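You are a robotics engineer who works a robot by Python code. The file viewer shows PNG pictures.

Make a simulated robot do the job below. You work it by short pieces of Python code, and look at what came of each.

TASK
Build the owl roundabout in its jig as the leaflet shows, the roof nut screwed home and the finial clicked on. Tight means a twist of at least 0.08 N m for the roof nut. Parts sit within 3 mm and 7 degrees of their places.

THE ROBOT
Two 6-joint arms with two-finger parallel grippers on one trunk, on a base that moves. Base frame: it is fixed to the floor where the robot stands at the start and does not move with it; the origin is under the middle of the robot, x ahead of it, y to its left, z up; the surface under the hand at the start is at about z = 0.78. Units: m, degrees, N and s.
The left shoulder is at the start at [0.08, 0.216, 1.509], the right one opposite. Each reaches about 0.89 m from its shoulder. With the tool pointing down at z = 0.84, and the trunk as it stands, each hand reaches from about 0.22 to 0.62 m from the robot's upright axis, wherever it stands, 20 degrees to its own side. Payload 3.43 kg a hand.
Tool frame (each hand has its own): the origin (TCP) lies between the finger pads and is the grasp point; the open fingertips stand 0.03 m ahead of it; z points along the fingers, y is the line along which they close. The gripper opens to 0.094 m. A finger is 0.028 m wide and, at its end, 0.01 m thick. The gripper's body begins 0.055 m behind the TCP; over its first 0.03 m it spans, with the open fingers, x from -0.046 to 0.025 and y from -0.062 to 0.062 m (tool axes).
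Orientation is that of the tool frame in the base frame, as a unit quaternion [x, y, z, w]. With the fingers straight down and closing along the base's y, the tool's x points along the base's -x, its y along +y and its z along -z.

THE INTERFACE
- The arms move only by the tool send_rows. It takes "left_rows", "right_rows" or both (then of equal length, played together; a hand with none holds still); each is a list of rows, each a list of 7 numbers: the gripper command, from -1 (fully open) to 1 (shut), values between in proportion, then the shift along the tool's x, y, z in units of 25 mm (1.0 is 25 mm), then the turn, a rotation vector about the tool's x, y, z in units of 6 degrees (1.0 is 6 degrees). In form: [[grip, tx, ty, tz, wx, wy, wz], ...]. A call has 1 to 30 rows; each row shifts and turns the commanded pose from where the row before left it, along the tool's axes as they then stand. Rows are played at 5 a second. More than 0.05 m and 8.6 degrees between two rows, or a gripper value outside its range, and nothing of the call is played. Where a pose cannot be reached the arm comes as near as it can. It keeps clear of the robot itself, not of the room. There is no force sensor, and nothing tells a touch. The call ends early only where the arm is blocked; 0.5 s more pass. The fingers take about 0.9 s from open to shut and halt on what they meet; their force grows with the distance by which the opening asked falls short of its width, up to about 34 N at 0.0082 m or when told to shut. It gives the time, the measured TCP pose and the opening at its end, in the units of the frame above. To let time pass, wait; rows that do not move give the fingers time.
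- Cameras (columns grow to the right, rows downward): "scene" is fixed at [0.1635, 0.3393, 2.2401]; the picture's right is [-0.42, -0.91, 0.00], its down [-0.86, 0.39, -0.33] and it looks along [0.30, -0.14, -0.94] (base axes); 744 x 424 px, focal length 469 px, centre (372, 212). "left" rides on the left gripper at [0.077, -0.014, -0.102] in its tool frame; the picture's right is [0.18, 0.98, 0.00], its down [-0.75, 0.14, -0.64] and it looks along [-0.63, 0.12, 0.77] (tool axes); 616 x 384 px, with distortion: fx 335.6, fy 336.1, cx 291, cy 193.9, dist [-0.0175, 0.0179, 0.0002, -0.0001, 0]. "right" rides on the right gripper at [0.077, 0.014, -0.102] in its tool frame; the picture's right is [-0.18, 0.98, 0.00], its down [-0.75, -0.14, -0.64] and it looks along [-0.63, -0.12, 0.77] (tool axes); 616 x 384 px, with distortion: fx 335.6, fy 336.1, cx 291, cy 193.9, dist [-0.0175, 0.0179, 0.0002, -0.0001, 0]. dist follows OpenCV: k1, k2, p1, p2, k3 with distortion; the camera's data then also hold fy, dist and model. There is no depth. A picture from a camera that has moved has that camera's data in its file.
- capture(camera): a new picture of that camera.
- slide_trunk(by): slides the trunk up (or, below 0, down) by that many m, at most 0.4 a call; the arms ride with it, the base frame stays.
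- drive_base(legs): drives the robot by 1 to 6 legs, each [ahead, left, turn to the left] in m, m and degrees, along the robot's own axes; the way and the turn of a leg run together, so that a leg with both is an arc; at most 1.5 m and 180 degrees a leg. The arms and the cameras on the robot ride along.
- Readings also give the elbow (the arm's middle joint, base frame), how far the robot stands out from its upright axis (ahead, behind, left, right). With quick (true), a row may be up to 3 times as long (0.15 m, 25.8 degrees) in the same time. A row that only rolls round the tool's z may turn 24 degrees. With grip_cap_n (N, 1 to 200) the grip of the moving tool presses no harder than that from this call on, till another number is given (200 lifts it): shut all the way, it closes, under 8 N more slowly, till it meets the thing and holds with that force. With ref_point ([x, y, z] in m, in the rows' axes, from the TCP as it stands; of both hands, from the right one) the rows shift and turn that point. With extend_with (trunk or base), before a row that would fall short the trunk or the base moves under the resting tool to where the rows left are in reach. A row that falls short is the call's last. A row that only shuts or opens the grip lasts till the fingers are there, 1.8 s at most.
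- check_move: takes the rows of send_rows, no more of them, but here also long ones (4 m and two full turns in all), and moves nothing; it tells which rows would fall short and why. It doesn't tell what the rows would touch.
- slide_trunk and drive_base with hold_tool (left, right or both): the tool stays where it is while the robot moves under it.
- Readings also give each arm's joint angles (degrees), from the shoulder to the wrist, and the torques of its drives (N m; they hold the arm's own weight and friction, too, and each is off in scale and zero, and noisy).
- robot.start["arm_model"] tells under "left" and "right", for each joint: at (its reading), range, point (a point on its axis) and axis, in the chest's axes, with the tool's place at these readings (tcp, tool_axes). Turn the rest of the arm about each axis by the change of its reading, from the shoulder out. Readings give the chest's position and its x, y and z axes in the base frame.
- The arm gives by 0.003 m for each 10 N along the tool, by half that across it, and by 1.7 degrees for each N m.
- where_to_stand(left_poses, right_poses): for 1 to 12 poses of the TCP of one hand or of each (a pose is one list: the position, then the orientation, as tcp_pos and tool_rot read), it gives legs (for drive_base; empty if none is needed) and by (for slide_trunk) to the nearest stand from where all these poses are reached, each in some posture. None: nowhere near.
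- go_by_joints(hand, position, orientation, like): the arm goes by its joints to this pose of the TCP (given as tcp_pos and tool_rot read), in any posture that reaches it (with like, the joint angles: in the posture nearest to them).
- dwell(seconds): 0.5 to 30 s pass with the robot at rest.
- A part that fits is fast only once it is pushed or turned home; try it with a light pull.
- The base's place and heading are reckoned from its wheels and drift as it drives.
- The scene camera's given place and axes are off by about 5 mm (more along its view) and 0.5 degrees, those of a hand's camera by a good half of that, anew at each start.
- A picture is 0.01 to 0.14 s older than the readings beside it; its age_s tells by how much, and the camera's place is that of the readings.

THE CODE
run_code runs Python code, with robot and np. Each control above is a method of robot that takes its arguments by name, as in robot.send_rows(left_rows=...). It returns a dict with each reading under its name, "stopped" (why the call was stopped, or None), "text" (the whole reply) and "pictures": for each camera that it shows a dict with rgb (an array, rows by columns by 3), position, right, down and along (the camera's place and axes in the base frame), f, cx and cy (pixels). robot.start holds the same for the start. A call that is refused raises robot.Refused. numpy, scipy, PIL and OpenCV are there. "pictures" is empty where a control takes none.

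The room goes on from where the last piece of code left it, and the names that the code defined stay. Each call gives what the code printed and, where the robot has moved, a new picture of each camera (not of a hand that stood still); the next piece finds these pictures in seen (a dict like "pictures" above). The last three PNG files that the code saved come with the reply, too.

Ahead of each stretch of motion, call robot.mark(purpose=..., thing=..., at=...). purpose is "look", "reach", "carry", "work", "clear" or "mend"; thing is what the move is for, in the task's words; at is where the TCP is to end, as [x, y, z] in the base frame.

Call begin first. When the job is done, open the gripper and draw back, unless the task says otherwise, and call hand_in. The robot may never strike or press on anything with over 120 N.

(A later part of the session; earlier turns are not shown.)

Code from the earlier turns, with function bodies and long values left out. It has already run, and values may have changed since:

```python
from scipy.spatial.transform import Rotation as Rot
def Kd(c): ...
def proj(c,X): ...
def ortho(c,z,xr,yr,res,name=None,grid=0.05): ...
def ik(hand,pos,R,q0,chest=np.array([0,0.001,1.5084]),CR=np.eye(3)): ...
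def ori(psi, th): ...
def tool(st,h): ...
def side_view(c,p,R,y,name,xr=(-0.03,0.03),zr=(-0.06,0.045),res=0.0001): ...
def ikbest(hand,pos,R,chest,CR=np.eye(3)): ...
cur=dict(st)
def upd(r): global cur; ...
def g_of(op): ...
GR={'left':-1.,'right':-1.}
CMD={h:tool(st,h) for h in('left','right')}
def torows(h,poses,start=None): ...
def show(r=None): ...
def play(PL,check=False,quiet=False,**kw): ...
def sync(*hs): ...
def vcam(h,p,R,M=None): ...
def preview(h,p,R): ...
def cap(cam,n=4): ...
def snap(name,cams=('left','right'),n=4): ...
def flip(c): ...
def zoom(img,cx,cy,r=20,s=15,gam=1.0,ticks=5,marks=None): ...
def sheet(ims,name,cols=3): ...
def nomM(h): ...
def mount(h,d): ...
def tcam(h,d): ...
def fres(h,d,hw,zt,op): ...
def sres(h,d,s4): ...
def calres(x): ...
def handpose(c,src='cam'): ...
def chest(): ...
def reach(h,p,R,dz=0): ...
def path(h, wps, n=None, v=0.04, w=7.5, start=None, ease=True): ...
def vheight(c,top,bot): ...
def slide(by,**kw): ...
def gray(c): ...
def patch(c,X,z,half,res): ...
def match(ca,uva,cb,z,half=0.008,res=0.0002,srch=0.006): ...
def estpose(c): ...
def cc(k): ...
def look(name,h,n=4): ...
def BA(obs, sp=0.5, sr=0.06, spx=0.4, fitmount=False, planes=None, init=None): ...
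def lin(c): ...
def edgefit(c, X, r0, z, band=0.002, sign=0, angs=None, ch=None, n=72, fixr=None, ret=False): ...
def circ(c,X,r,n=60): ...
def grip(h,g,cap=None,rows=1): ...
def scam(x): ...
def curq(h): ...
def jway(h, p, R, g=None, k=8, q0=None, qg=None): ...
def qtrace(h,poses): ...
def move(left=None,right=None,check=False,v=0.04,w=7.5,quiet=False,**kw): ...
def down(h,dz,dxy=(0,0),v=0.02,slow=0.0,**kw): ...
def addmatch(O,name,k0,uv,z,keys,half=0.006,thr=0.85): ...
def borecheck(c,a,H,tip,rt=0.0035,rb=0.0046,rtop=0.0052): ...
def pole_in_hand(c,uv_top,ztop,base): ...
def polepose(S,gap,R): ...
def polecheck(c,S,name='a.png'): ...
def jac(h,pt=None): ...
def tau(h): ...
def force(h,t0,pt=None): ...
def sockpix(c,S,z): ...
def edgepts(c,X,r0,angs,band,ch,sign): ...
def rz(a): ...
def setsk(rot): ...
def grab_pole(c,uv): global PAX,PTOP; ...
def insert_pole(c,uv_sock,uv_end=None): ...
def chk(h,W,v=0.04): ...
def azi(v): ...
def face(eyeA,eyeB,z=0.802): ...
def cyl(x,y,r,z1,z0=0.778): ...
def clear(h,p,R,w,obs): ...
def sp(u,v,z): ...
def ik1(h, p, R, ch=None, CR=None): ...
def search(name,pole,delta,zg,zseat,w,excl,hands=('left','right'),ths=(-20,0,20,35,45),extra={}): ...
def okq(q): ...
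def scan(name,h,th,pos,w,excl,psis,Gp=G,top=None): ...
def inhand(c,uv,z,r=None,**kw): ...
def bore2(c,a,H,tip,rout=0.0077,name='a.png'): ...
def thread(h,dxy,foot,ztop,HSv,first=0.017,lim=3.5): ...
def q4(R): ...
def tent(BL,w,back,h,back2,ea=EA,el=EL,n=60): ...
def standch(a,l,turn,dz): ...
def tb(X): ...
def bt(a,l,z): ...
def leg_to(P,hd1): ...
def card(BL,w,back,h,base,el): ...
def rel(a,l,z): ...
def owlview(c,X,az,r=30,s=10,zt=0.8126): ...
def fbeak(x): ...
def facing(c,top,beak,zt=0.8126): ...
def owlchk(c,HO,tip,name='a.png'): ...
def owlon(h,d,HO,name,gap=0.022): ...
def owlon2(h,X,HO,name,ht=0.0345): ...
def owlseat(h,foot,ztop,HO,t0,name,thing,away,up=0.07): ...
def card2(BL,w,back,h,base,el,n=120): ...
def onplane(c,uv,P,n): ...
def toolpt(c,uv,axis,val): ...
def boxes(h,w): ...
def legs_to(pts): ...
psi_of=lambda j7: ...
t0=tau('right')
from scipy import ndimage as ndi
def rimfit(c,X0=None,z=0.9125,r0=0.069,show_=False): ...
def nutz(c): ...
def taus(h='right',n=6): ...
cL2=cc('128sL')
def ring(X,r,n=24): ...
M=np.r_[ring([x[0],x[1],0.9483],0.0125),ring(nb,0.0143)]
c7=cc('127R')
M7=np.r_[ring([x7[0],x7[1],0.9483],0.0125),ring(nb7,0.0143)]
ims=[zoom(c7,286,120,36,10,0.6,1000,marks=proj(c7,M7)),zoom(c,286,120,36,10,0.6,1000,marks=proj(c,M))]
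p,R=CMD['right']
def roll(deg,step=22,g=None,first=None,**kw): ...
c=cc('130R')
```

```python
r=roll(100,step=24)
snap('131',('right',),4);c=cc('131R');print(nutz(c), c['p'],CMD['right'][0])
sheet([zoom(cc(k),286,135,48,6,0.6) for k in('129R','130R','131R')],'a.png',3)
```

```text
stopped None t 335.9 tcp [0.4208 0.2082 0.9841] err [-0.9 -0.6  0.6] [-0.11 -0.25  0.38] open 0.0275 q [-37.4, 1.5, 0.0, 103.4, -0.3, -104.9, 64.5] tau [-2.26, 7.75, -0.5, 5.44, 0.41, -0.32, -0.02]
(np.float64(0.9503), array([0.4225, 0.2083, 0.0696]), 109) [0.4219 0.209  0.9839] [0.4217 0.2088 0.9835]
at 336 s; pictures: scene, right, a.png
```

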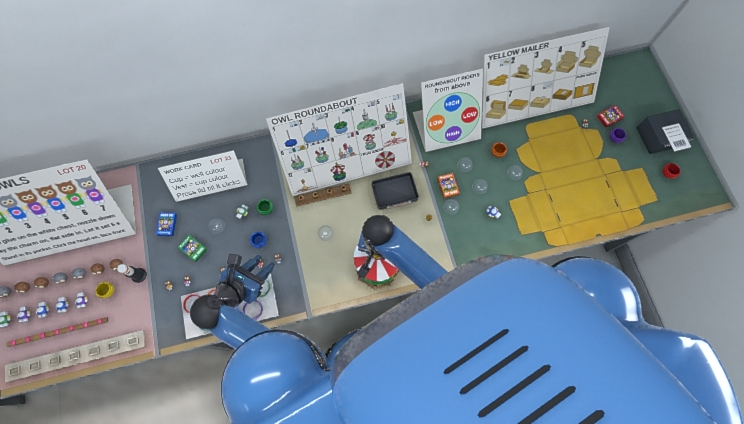

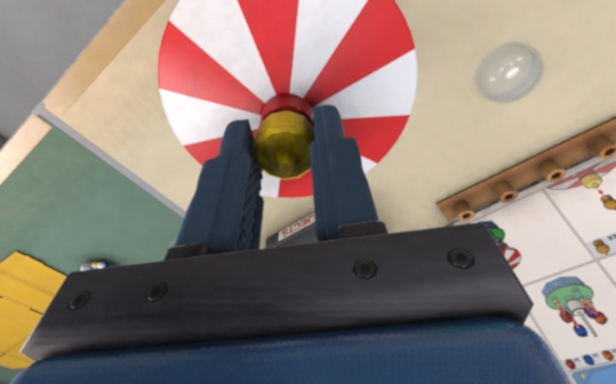

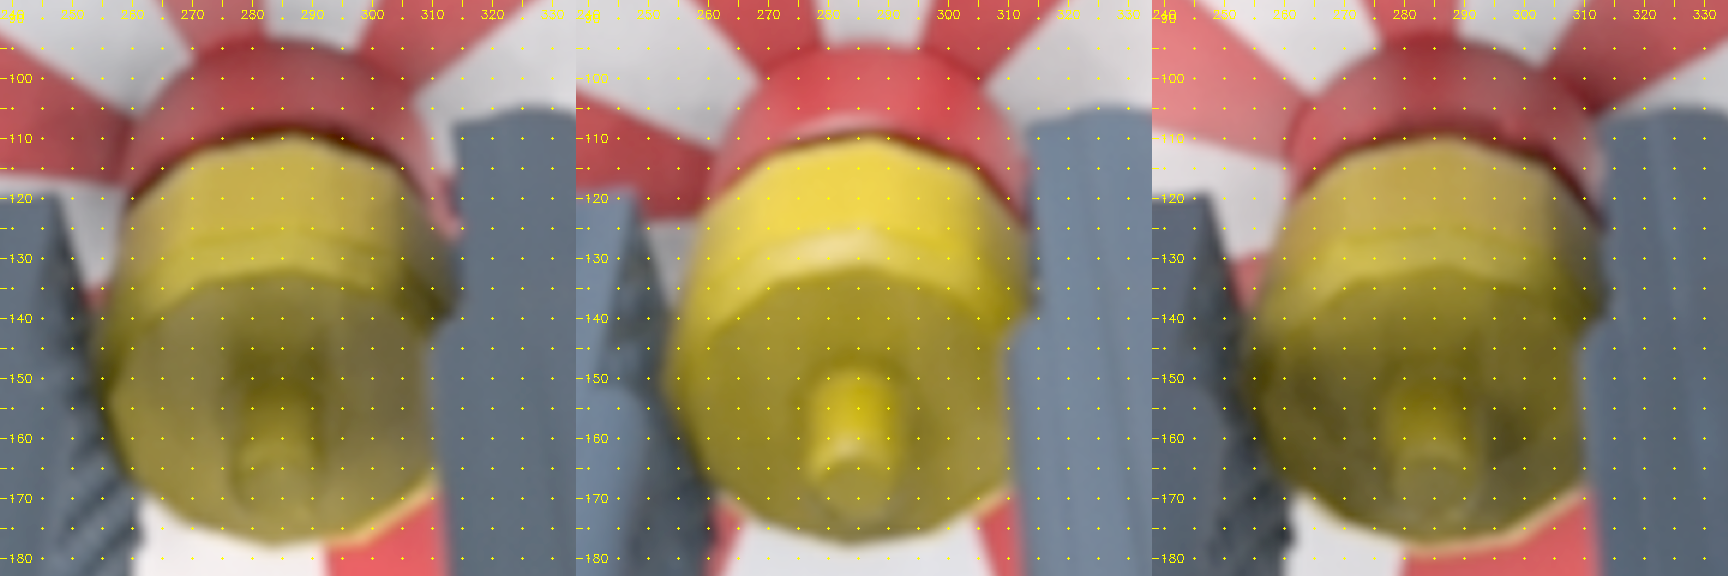

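```python
def stripe(c):
    x,_,_=rimfit(c);im=c['rgb'].astype(float);A=[];V=[]
    for rr in(0.055,0.06,0.065):
        z=0.9125+(0.069-rr)*(0.935-0.9125)/(0.069-0.0125)
        a=np.radians(np.arange(0,360,0.5));uv=proj(c,np.c_[x[0]+rr*np.cos(a),x[1]+rr*np.sin(a),np.full(len(a),z)])
        ok=(uv[:,1]>2)&(uv[:,0]>2)&(uv[:,0]<613)&~((uv[:,1]>95)&(abs(uv[:,0]-290)<55+(uv[:,1]-95)*0.42))&(uv[:,1]<215)
        pr=np.array([ndi.map_coordinates(im[...,k],[uv[ok,1],uv[ok,0]],order=1) for k in range(3)])
        A+=list(a[ok]);V+=list(((pr[0]-pr[1])/(pr[0]+pr[1])>0.07)*2.-1)
    A=np.array(A);V=np.array(V);ph=np.arange(0,60,0.25)
    sc=[(np.sign(np.cos(6*(A-np.radians(t))))*V).mean() for t in ph]
    return ph[np.argmax(sc)],round(max(sc),2)
r=roll(100,step=24)
snap('132',('right',),4);c=cc('132R');print(nutz(c), c['p'],CMD['right'][0])
print([stripe(cc(k)) for k in('127R','129R','130R','131R','132R')])
sheet([zoom(cc(k),286,135,48,6,0.6) for k in('130R','131R','132R')],'a.png',3)
```

```text
stopped None t 337.3 tcp [0.4224 0.2084 0.9834] err [ 0.7 -0.4 -0.1] [-0.04  0.06  0.27] open 0.0275 q [-37.4, 1.5, 0.0, 103.3, -0.3, -104.9, 164.4] tau [-1.51, 9.78, 0.18, 6.48, 0.26, 0.32, -0.11]
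(np.float64(0.9501), array([0.421 , 0.2084, 0.0696]), 109) [0.422  0.2085 0.9835] [0.4217 0.2088 0.9835]
[(np.float64(20.75), np.float64(0.96)), (np.float64(20.25), np.float64(0.96)), (np.float64(19.75), np.float64(0.97)), (np.float64(20.0), np.float64(0.97)), (np.float64(20.25), np.float64(0.96))]
at 337 s; pictures: scene, right, a.png
```

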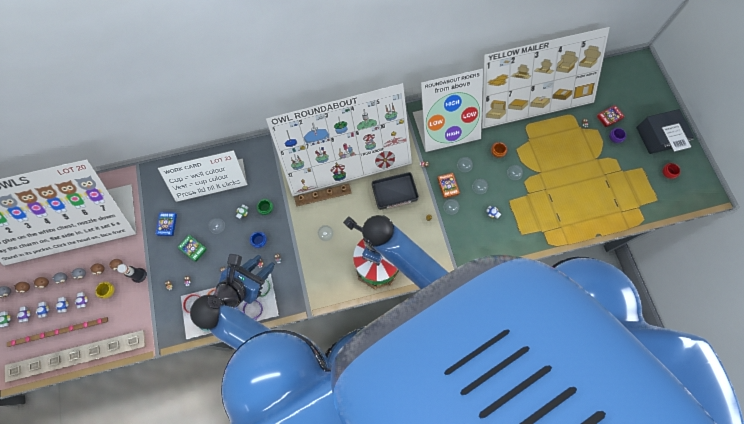

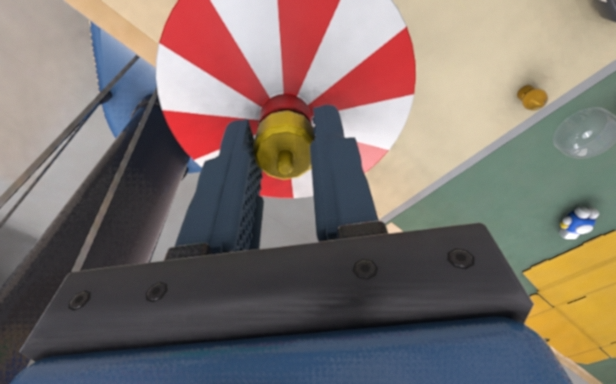

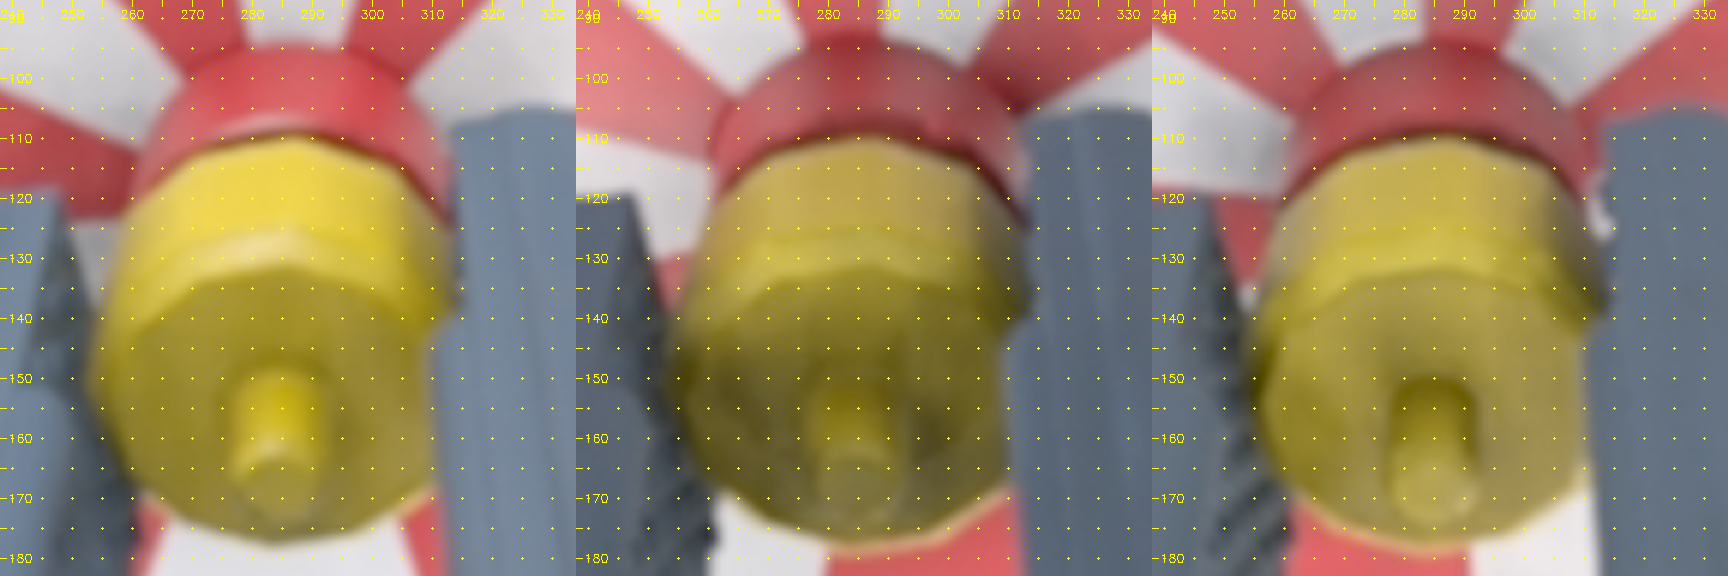

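```python
def regrip(back=330,dz=0.0012,cap=8):
    p,R=CMD['right'];go=g_of(0.040);n=int(np.ceil(back/24))
    rows=[[go,0,0,0,0,0,0]]+[[go,0,0,0,0,0,-back/n/6]]*n+[[go,0,0,dz/0.025,0,0,0]]
    rows=[[float(x) for x in r] for r in rows]
    txt=robot.check_move(right_rows=rows)['text']
    if 'short' in txt: print(txt);raise RuntimeError('short')
    r=upd(robot.send_rows(right_rows=rows))
    CMD['right']=(p+R[:,2]*dz,R@Rot.from_euler('z',-back,degrees=True).as_matrix());GR['right']=go
    print(r['stopped'],r['t'],r['right_tcp_pos'],r['right_opening'],r['right_joint angles'],r['right_joint torques'])
robot.mark(purpose='work',thing='roof nut',at=[0.422,0.2085,0.9823])
regrip()
snap('133',('right',),4);c=cc('133R');print(nutz(c), c['p'],CMD['right'][0],stripe(c))
sheet([zoom(cc(k),286,135,48,6,0.6) for k in('129R','133R')],'a.png',3)
```

```text
None 341.4 [0.4211, 0.2076, 0.9818] 0.0401 [-37.4, 1.4, 0.0, 103.1, -0.3, -104.6, -165.8] [-1.34, 8.79, -0.32, 6.6, 0.0, 0.18, -0.06]
(np.float64(0.949), array([0.4212, 0.2076, 0.0694]), 109) [0.4216 0.2077 0.9817] [0.4217 0.2088 0.9823] (np.float64(20.75), np.float64(0.93))
at 341 s; pictures: scene, right, a.png
```

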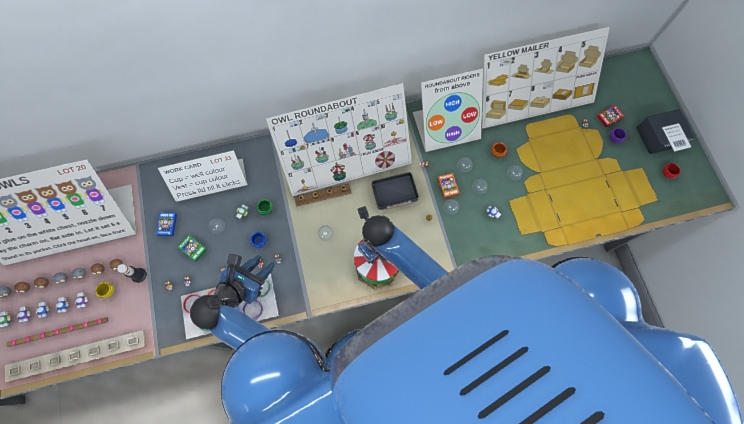

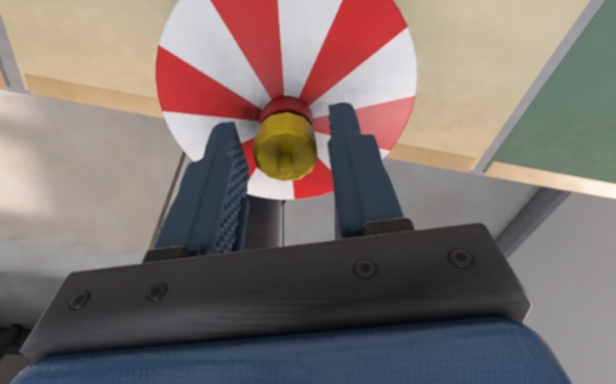

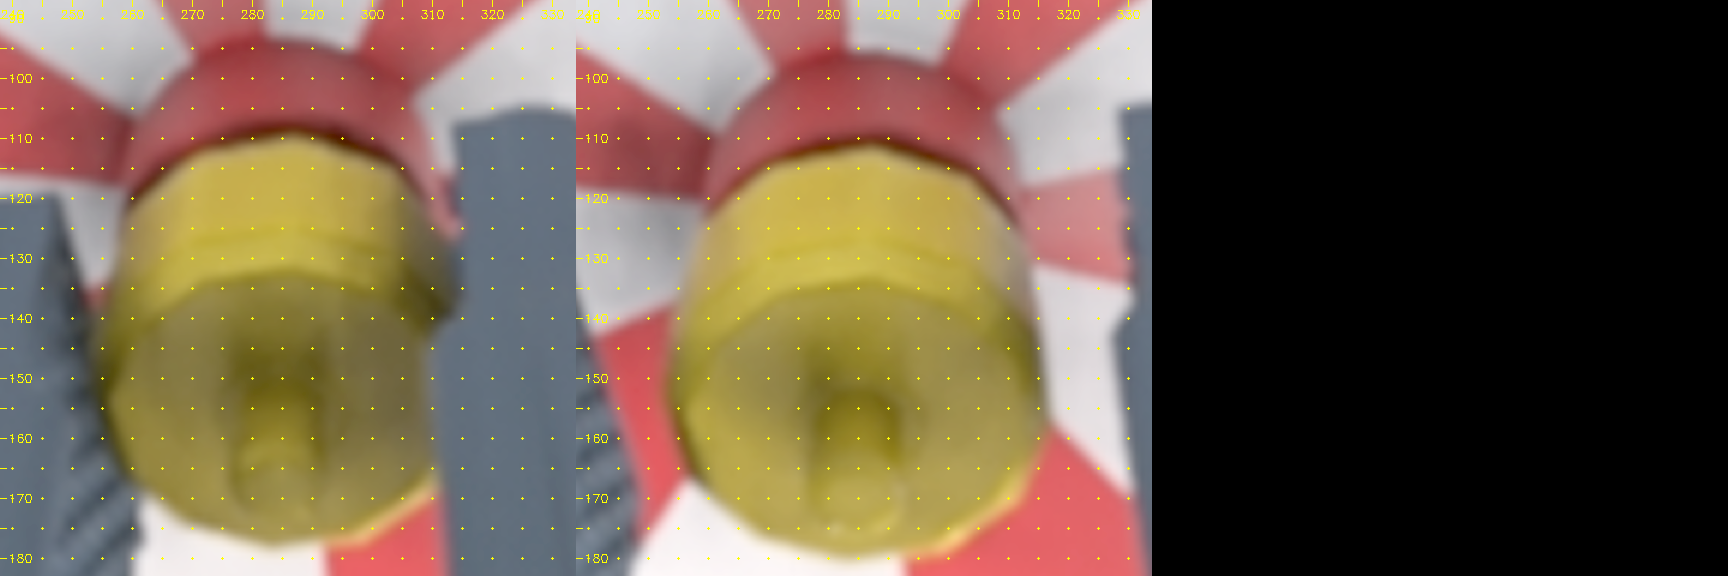

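```python
grip('right',1.0,cap=8,quiet=True);print(cur['right_opening'],cur['right_joint torques'])
ks=[]
for i,d in enumerate((120,114,96)):
    r=roll(d,step=24)
    k='134%s'%'abc'[i];snap(k,('right',),3);c=cc(k+'R');ks.append(k+'R');print(nutz(c), c['p'],stripe(c))
    if r['right_joint torques'][6]>0.07 or r['stopped'] or abs(stripe(c)[0]-20.3)>2.5: break
sheet([zoom(cc(k),286,135,48,6,0.6) for k in ks],'a.png',3)
```

```text
Traceback (most recent call last):
  File "code207", line 1, in <module>
    grip('right',1.0,cap=8,quiet=True);print(cur['right_opening'],cur['right_joint torques'])
    ~~~~^^^^^^^^^^^^^^^^^^^^^^^^^^^^^^
TypeError: grip() got an unexpected keyword argument 'quiet'
at 341 s; pictures: none, as the robot has not moved
```

```python
grip('right',1.0,cap=8)
ks=[]
for i,d in enumerate((120,114,96)):
    r=roll(d,step=24)
    k='134%s'%'abc'[i];snap(k,('right',),3);c=cc(k+'R');ks.append(k+'R');print(nutz(c), c['p'],stripe(c))
    if r['right_joint torques'][6]>0.07 or r['stopped'] or abs(stripe(c)[0]-20.3)>2.5: break
sheet([zoom(cc(k),286,135,48,6,0.6) for k in ks],'a.png',3)
```

```text
left tcp [0.4899 0.5142 1.0617] err mm [-0.8 -0.1 -0.1] deg [ 0.15  0.12 -0.08] open 0.0312 q [46.0, -12.0, 0.0, 120.3, 46.0, -101.4, 104.6] tau [1.2, 4.99, -1.34, 6.43, 1.0, 0.16, -0.17]
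right tcp [0.4215 0.2077 0.9816] err mm [-0.2 -1.1 -0.7] deg [ 0.12  0.15 -0.15] open 0.0269 q [-37.3, 1.5, 0.0, 103.0, -0.3, -104.7, -165.8] tau [-1.04, 10.25, -0.69, 7.55, -0.1, 0.17, -0.06]
t 343.0 stopped None chest [0.0591, 0.2759, 1.5039] base [0.0602, 0.2772, -10.9]
stopped None t 344.5 tcp [0.4217 0.2091 0.9813] err [ 0.   0.3 -1. ] [0.17 0.09 0.03] open 0.0269 q [-37.4, 1.5, 0.0, 102.8, -0.4, -104.5, -45.7] tau [-0.63, 7.82, -0.6, 7.48, -0.06, -0.13, -0.09]
(np.float64(0.949), array([0.422 , 0.2086, 0.0693]), 110) [0.4213 0.2086 0.9809] (np.float64(19.25), np.float64(0.96))
stopped None t 346.0 tcp [0.4215 0.2073 0.9812] err [-0.2 -1.5 -1.1] [ 0.08 -0.06  0.51] open 0.027 q [-37.4, 1.3, 0.0, 103.2, -0.3, -104.6, 68.7] tau [-1.84, 8.99, -0.75, 7.27, 0.15, -0.13, -0.01]
(np.float64(0.9475), array([0.4228, 0.2064, 0.0698]), 110) [0.4215 0.2081 0.9814] (np.float64(19.0), np.float64(0.96))
stopped None t 347.7 tcp [0.4206 0.2088 0.9815] err [-1.1 -0.  -0.8] [ 0.26 -0.07 -0.1 ] open 0.027 q [-37.5, 1.5, 0.0, 102.9, -0.2, -104.8, 164.1] tau [-1.76, 10.39, -0.66, 8.48, 0.0, 0.02, -0.04]
(np.float64(0.9469), array([0.4197, 0.2076, 0.0698]), 110) [0.4208 0.2088 0.981 ] (np.float64(20.25), np.float64(0.97))
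at 348 s; pictures: scene, right, a.png
```

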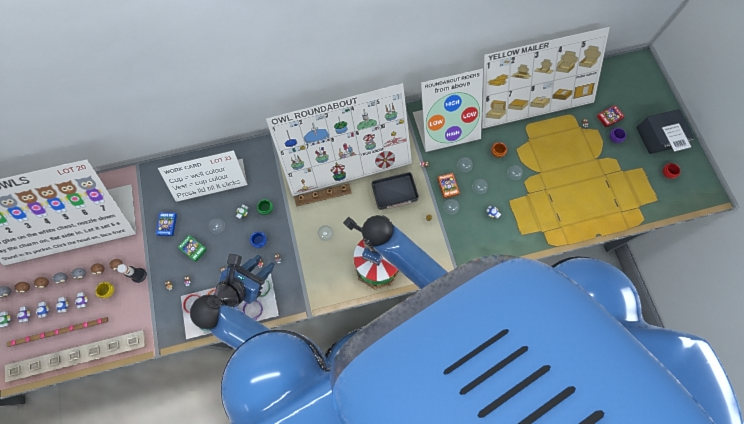

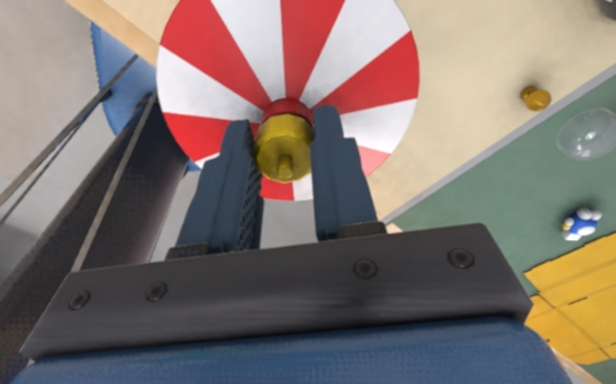

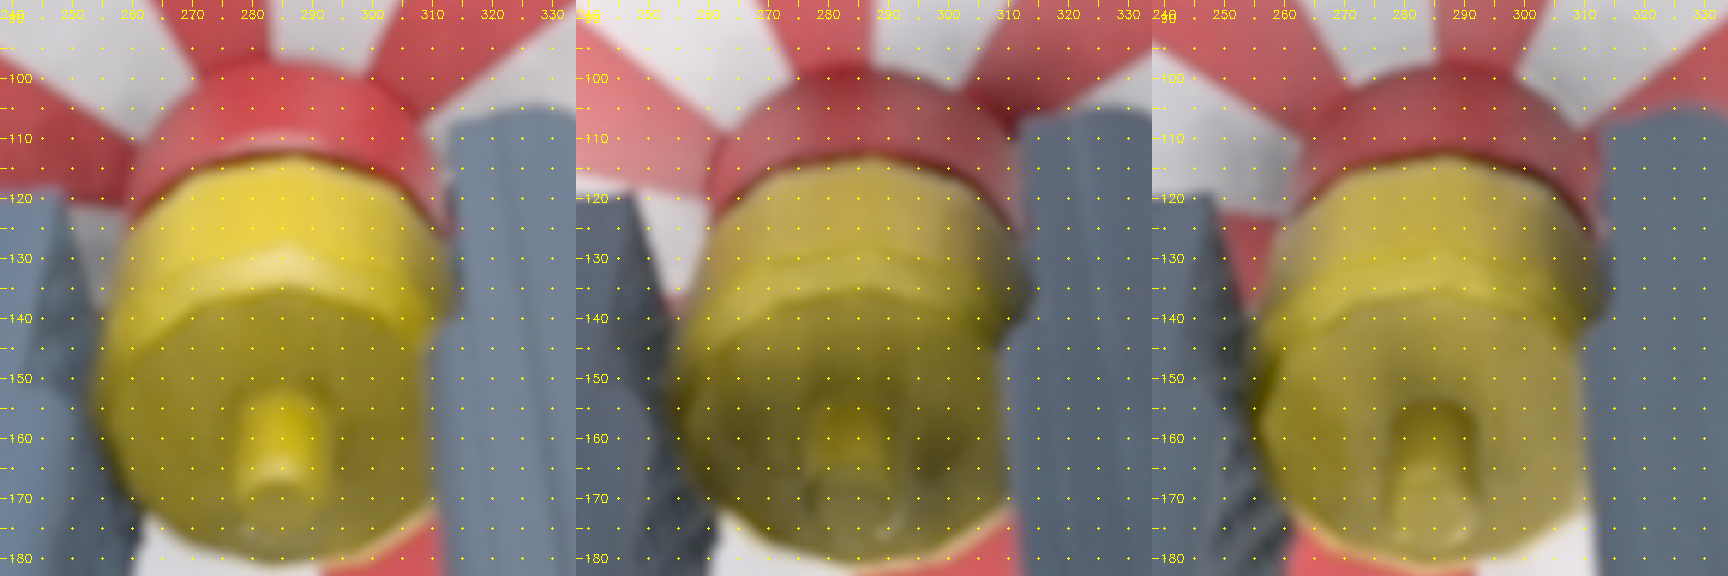

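```python
snap('134s',('left',),6);cL3=cc('134sL')
sheet([zoom(cL2,575,25,30,10,0.6),zoom(cL3,575,25,30,10,0.6)],'b.png',2)
def prof(k,u0=283,u1=290):
    c=cc(k);im=c['rgb'].astype(float)[:,u0:u1].mean(1)
    return im
for k in('129R','133R','132R','134cR','130R','134aR','131R','134bR'):
    im=prof(k);y=(im[:,1]-im[:,2])/(im[:,0]+1)
    lo,hi=y[100:106].mean(),y[116:121].mean();m=(lo+hi)/2
    i=106+np.argmax(y[106:120]>m);v=i-1+(m-y[i-1])/(y[i]-y[i-1])
    c=cc(k);x,_,_=rimfit(c);X=c['R'].T@(np.r_[x[:2],0.9125]-c['p'])
    print(k,'nut edge v',round(v,2),'roof centre in tool',(X*1000).round(2),'r',round(x[2]*1000,2),'tcp',c['p'])
sheet([zoom(cc(k),286,125,40,8,0.6) for k in('129R','133R','132R','134cR')],'a.png',2)
```

```text
129R nut edge v 108.89 roof centre in tool [-0.52 -0.85 72.12] r 69.55 tcp [0.4219 0.2077 0.9846]
133R nut edge v 110.78 roof centre in tool [-0.41 -0.43 69.19] r 69.41 tcp [0.4216 0.2077 0.9817]
132R nut edge v 109.55 roof centre in tool [-0.54 -0.91 70.95] r 69.58 tcp [0.422  0.2085 0.9835]
134cR nut edge v 112.75 roof centre in tool [-1.08  0.03 68.49] r 69.76 tcp [0.4208 0.2088 0.981 ]
130R nut edge v 109.51 roof centre in tool [-1.14 -0.34 72.24] r 69.68 tcp [0.4215 0.2085 0.9847]
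134aR nut edge v 112.71 roof centre in tool [-0.74 -0.55 68.38] r 69.3 tcp [0.4213 0.2086 0.9809]
131R nut edge v 109.86 roof centre in tool [-0.42 -0.08 71.39] r 69.57 tcp [0.4219 0.209  0.9839]
134bR nut edge v 113.11 roof centre in tool [-1.86 -0.03 68.9 ] r 69.75 tcp [0.4215 0.2081 0.9814]
at 348 s; pictures: b.png, a.png
```

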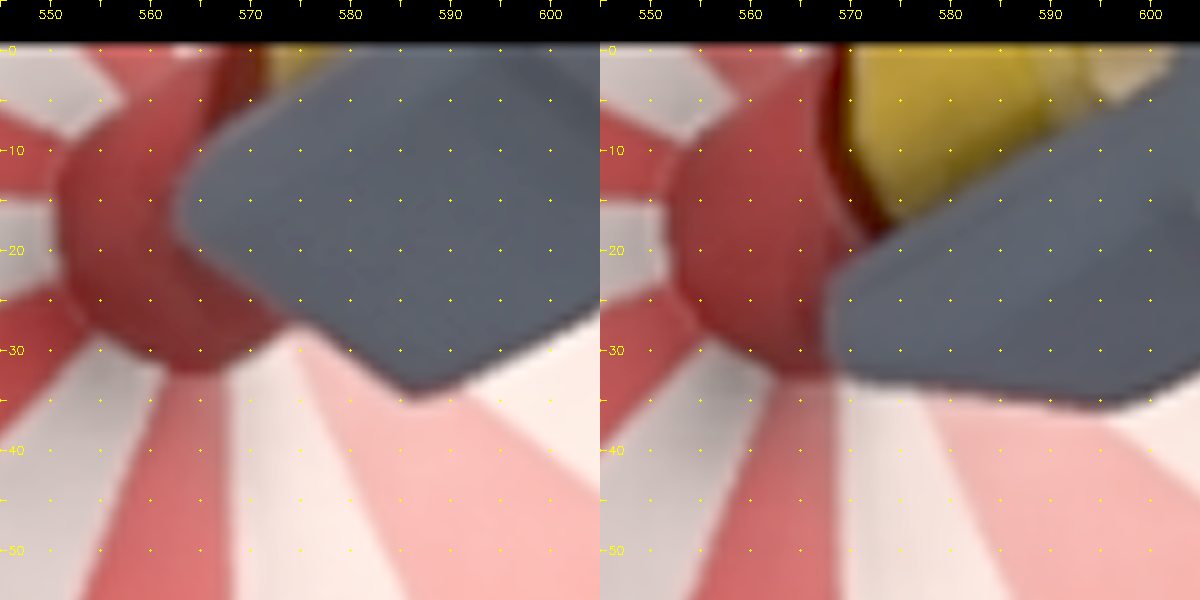

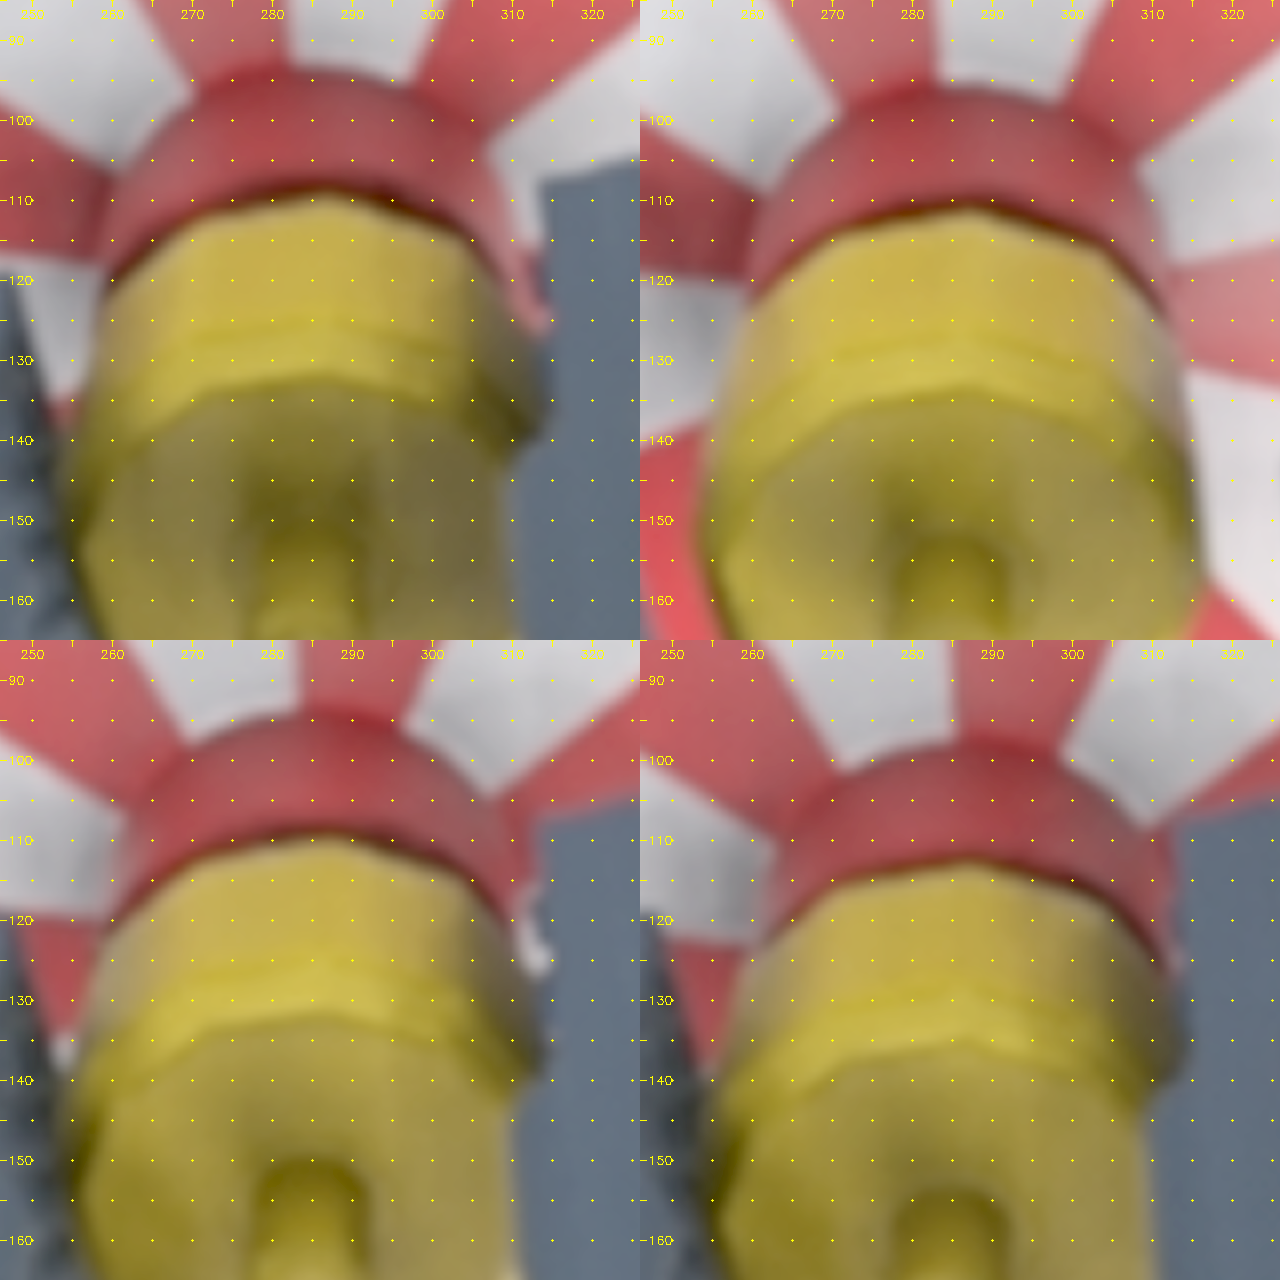

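```python
X=np.array([0.422,0.2085,0.9483]);print(proj(cL3,np.array([X,X+[0,0,0.001]])),cL3['position'])
def rewind(back=330,dz=0.0):
    p,R=CMD['right'];go=g_of(0.040);n=int(np.ceil(back/24))
    rows=[[go,0,0,0,0,0,0]]+[[go,0,0,0,0,0,-back/n/6]]*n+([[go,0,0,dz/0.025,0,0,0]] if dz else [])+[[1,0,0,0,0,0,0]]
    rows=[[float(x) for x in r] for r in rows]
    txt=robot.check_move(right_rows=rows)['text']
    if 'short' in txt: print(txt);raise RuntimeError('short')
    r=upd(robot.send_rows(right_rows=rows))
    CMD['right']=(p+R[:,2]*dz,R@Rot.from_euler('z',-back,degrees=True).as_matrix());GR['right']=1.0
    print(r['stopped'],r['t'],r['right_tcp_pos'],r['right_opening'],r['right_joint angles'],r['right_joint torques'])
def stroke(name,parts=(120,114,96)):
    ks=[]
    for i,d in enumerate(parts):
        r=roll(d,step=24)
        k=name+'abcdefg'[i];snap(k,('right',),3);c=cc(k+'R');ks.append(k+'R');st=stripe(c);print(c['p'],st)
        if r['right_joint torques'][6]>0.06 or r['stopped'] or abs(st[0]-20)>2.5 or r['right_opening']>0.0277: print('stop');break
    return ks
robot.mark(purpose='work',thing='roof nut',at=[0.4215,0.2085,0.981])
rewind()
snap('135',('right',),3)
ks=['135R']+stroke('135')
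sheet([zoom(cc(k),286,135,48,5,0.6) for k in ks],'a.png',4)
snap('135s',('left',),6);cL4=cc('135sL')
sheet([zoom(cL3,575,25,30,10,0.6),zoom(cL4,575,25,30,10,0.6)],'b.png',2)
```

```text
[[581.1968   7.4171]
 [582.3999   6.661 ]] [0.4939 0.5362 1.1889]
None 353.7 [0.4207, 0.2088, 0.9824] 0.0268 [-37.5, 1.5, 0.0, 103.2, -0.5, -104.9, -165.9] [-2.4, 9.36, -0.23, 5.88, 0.3, 0.62, 0.02]
stopped None t 355.1 tcp [0.4223 0.2078 0.9833] err [ 0.6 -1.   1. ] [ 0.35 -0.35  0.19] open 0.0268 q [-37.3, 1.2, 0.0, 103.5, -0.3, -104.5, -45.6] tau [-1.28, 6.12, -0.12, 5.71, -0.26, -0.43, -0.09]
[0.4217 0.2079 0.9833] (np.float64(18.75), np.float64(0.96))
stopped None t 356.5 tcp [0.4219 0.2086 0.9825] err [ 0.2 -0.2  0.2] [-0.24  0.06  0.66] open 0.0268 q [-37.4, 1.6, 0.0, 103.0, -0.3, -104.6, 68.8] tau [-2.15, 6.61, -0.22, 4.34, 0.73, -0.39, -0.09]
[0.423  0.2081 0.983 ] (np.float64(18.75), np.float64(0.97))
stopped None t 357.7 tcp [0.4223 0.2084 0.9828] err [ 0.6 -0.4  0.5] [-0.11 -0.09  0.37] open 0.0268 q [-37.5, 1.6, 0.0, 102.9, -0.5, -104.8, 164.7] tau [-2.7, 8.68, -0.22, 5.29, 0.45, 0.14, -0.05]
[0.4222 0.2079 0.9824] (np.float64(19.25), np.float64(0.96))
at 358 s; pictures: scene, a.png, b.png
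```

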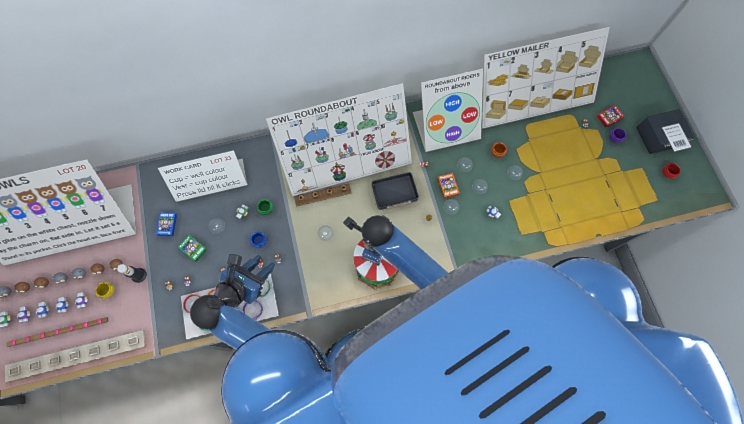

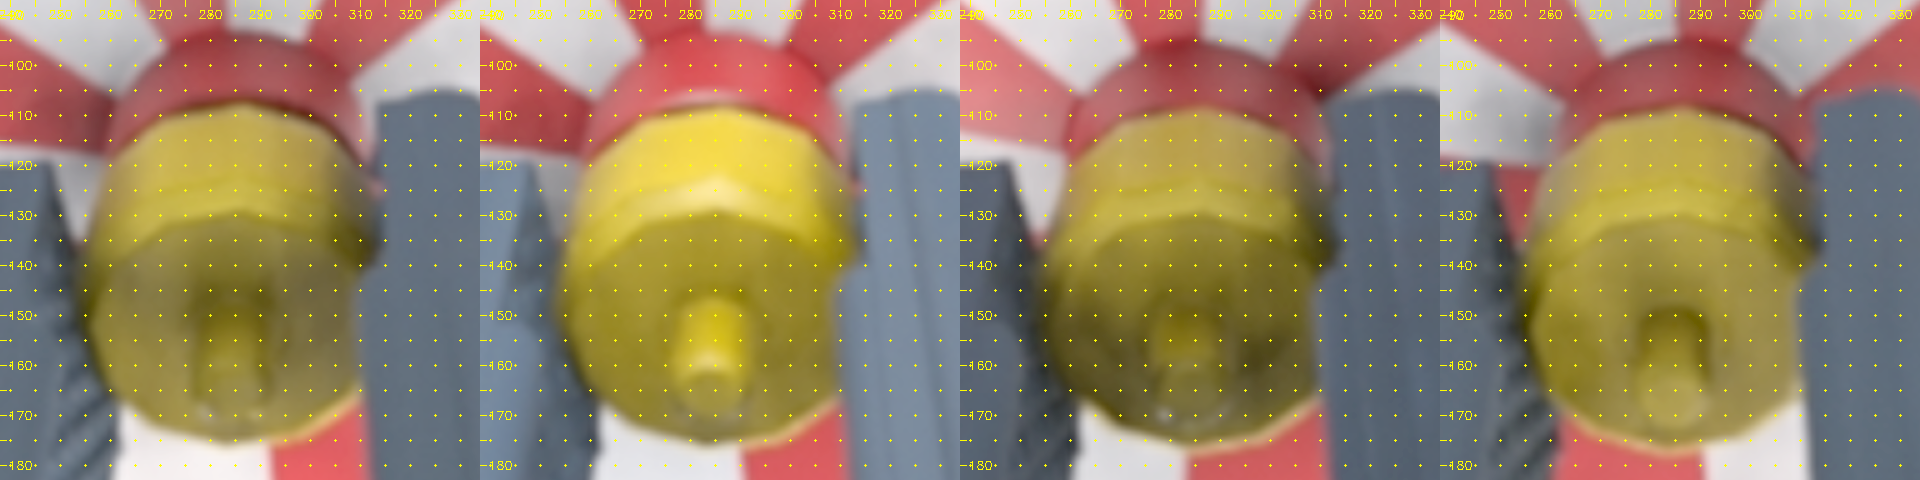

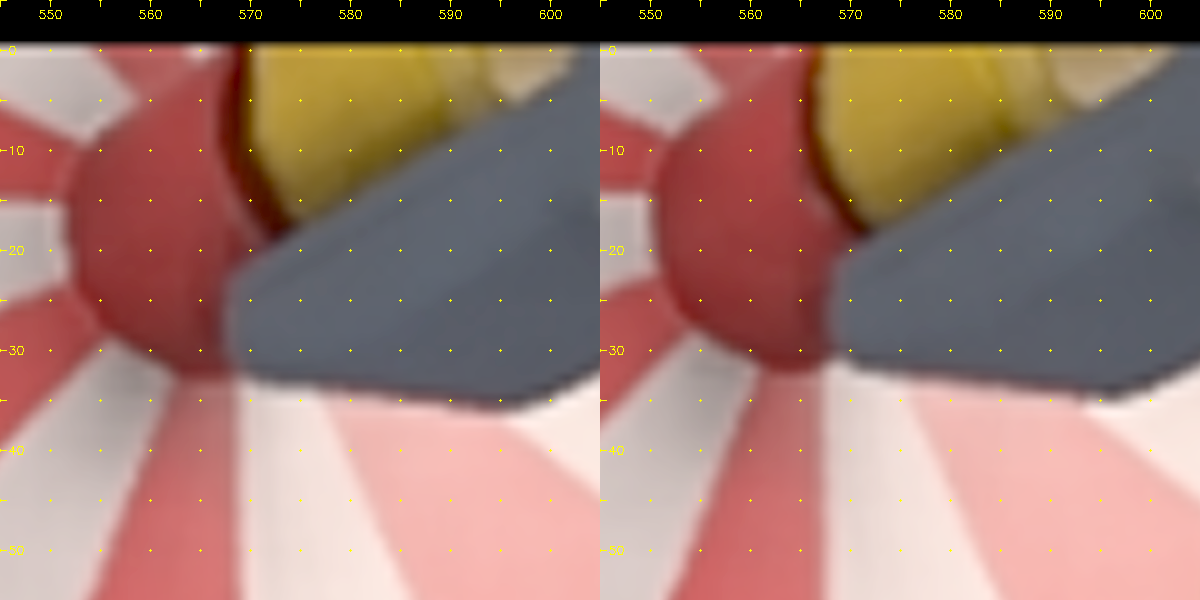

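```python
robot.mark(purpose='work',thing='roof nut',at=[0.4217,0.2085,0.981])
rewind(dz=0.0008)
p,R=CMD['right'];play({'right':[(p+[0,0,-0.0006],R,1.0)]},quiet=True)
print(cur['right_tcp_pos'],cur['right_joint torques'])
snap('136',('right',),3)
ks=['136R']+stroke('136',(120,72,72,66))
sheet([zoom(cc(k),286,135,48,4,0.6) for k in ks],'a.png',5)
snap('136s',('left',),6);cL5=cc('136sL')
sheet([zoom(cL4,575,25,30,10,0.6),zoom(cL5,575,25,30,10,0.6)],'b.png',2)
```

```text
None 363.1 [0.4218, 0.2073, 0.9805] 0.0275 [-37.3, 1.4, 0.0, 102.9, -0.2, -104.5, -165.6] [-1.71, 9.04, -0.96, 6.54, 0.28, 0.22, -0.14]
[0.4218, 0.2073, 0.9805] [-1.17, 8.4, -0.67, 6.51, 0.11, 0.31, -0.18]
stopped None t 364.9 tcp [0.4206 0.2084 0.9805] err [-1.1 -0.4 -0.4] [ 0.19 -0.33  0.03] open 0.027 q [-37.3, 1.3, 0.0, 103.0, -0.2, -104.1, -45.9] tau [-1.36, 8.31, -0.47, 6.22, 0.07, -0.39, -0.01]
[0.4215 0.208  0.9806] (np.float64(18.25), np.float64(0.96))
stopped None t 365.9 tcp [0.4215 0.2073 0.9794] err [-0.2 -1.5 -1.5] [0.09 0.06 0.09] open 0.0275 q [-37.4, 1.5, 0.0, 102.6, -0.4, -104.3, 26.2] tau [-1.09, 8.51, -0.81, 6.52, 0.28, -0.03, -0.01]
[0.4216 0.2078 0.9799] (np.float64(18.5), np.float64(0.97))
stopped None t 367.0 tcp [0.4229 0.2071 0.9798] err [ 1.2 -1.7 -1.1] [-0.18 -0.08 -0.02] open 0.0279 q [-37.3, 1.5, 0.0, 102.6, -0.4, -104.1, 98.1] tau [-0.38, 8.37, -0.54, 6.22, -0.01, 0.0, 0.1]
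[0.4228 0.2076 0.9798] (np.float64(19.25), np.float64(0.98))
stop
at 367 s; pictures: scene, right, a.png, b.png
```

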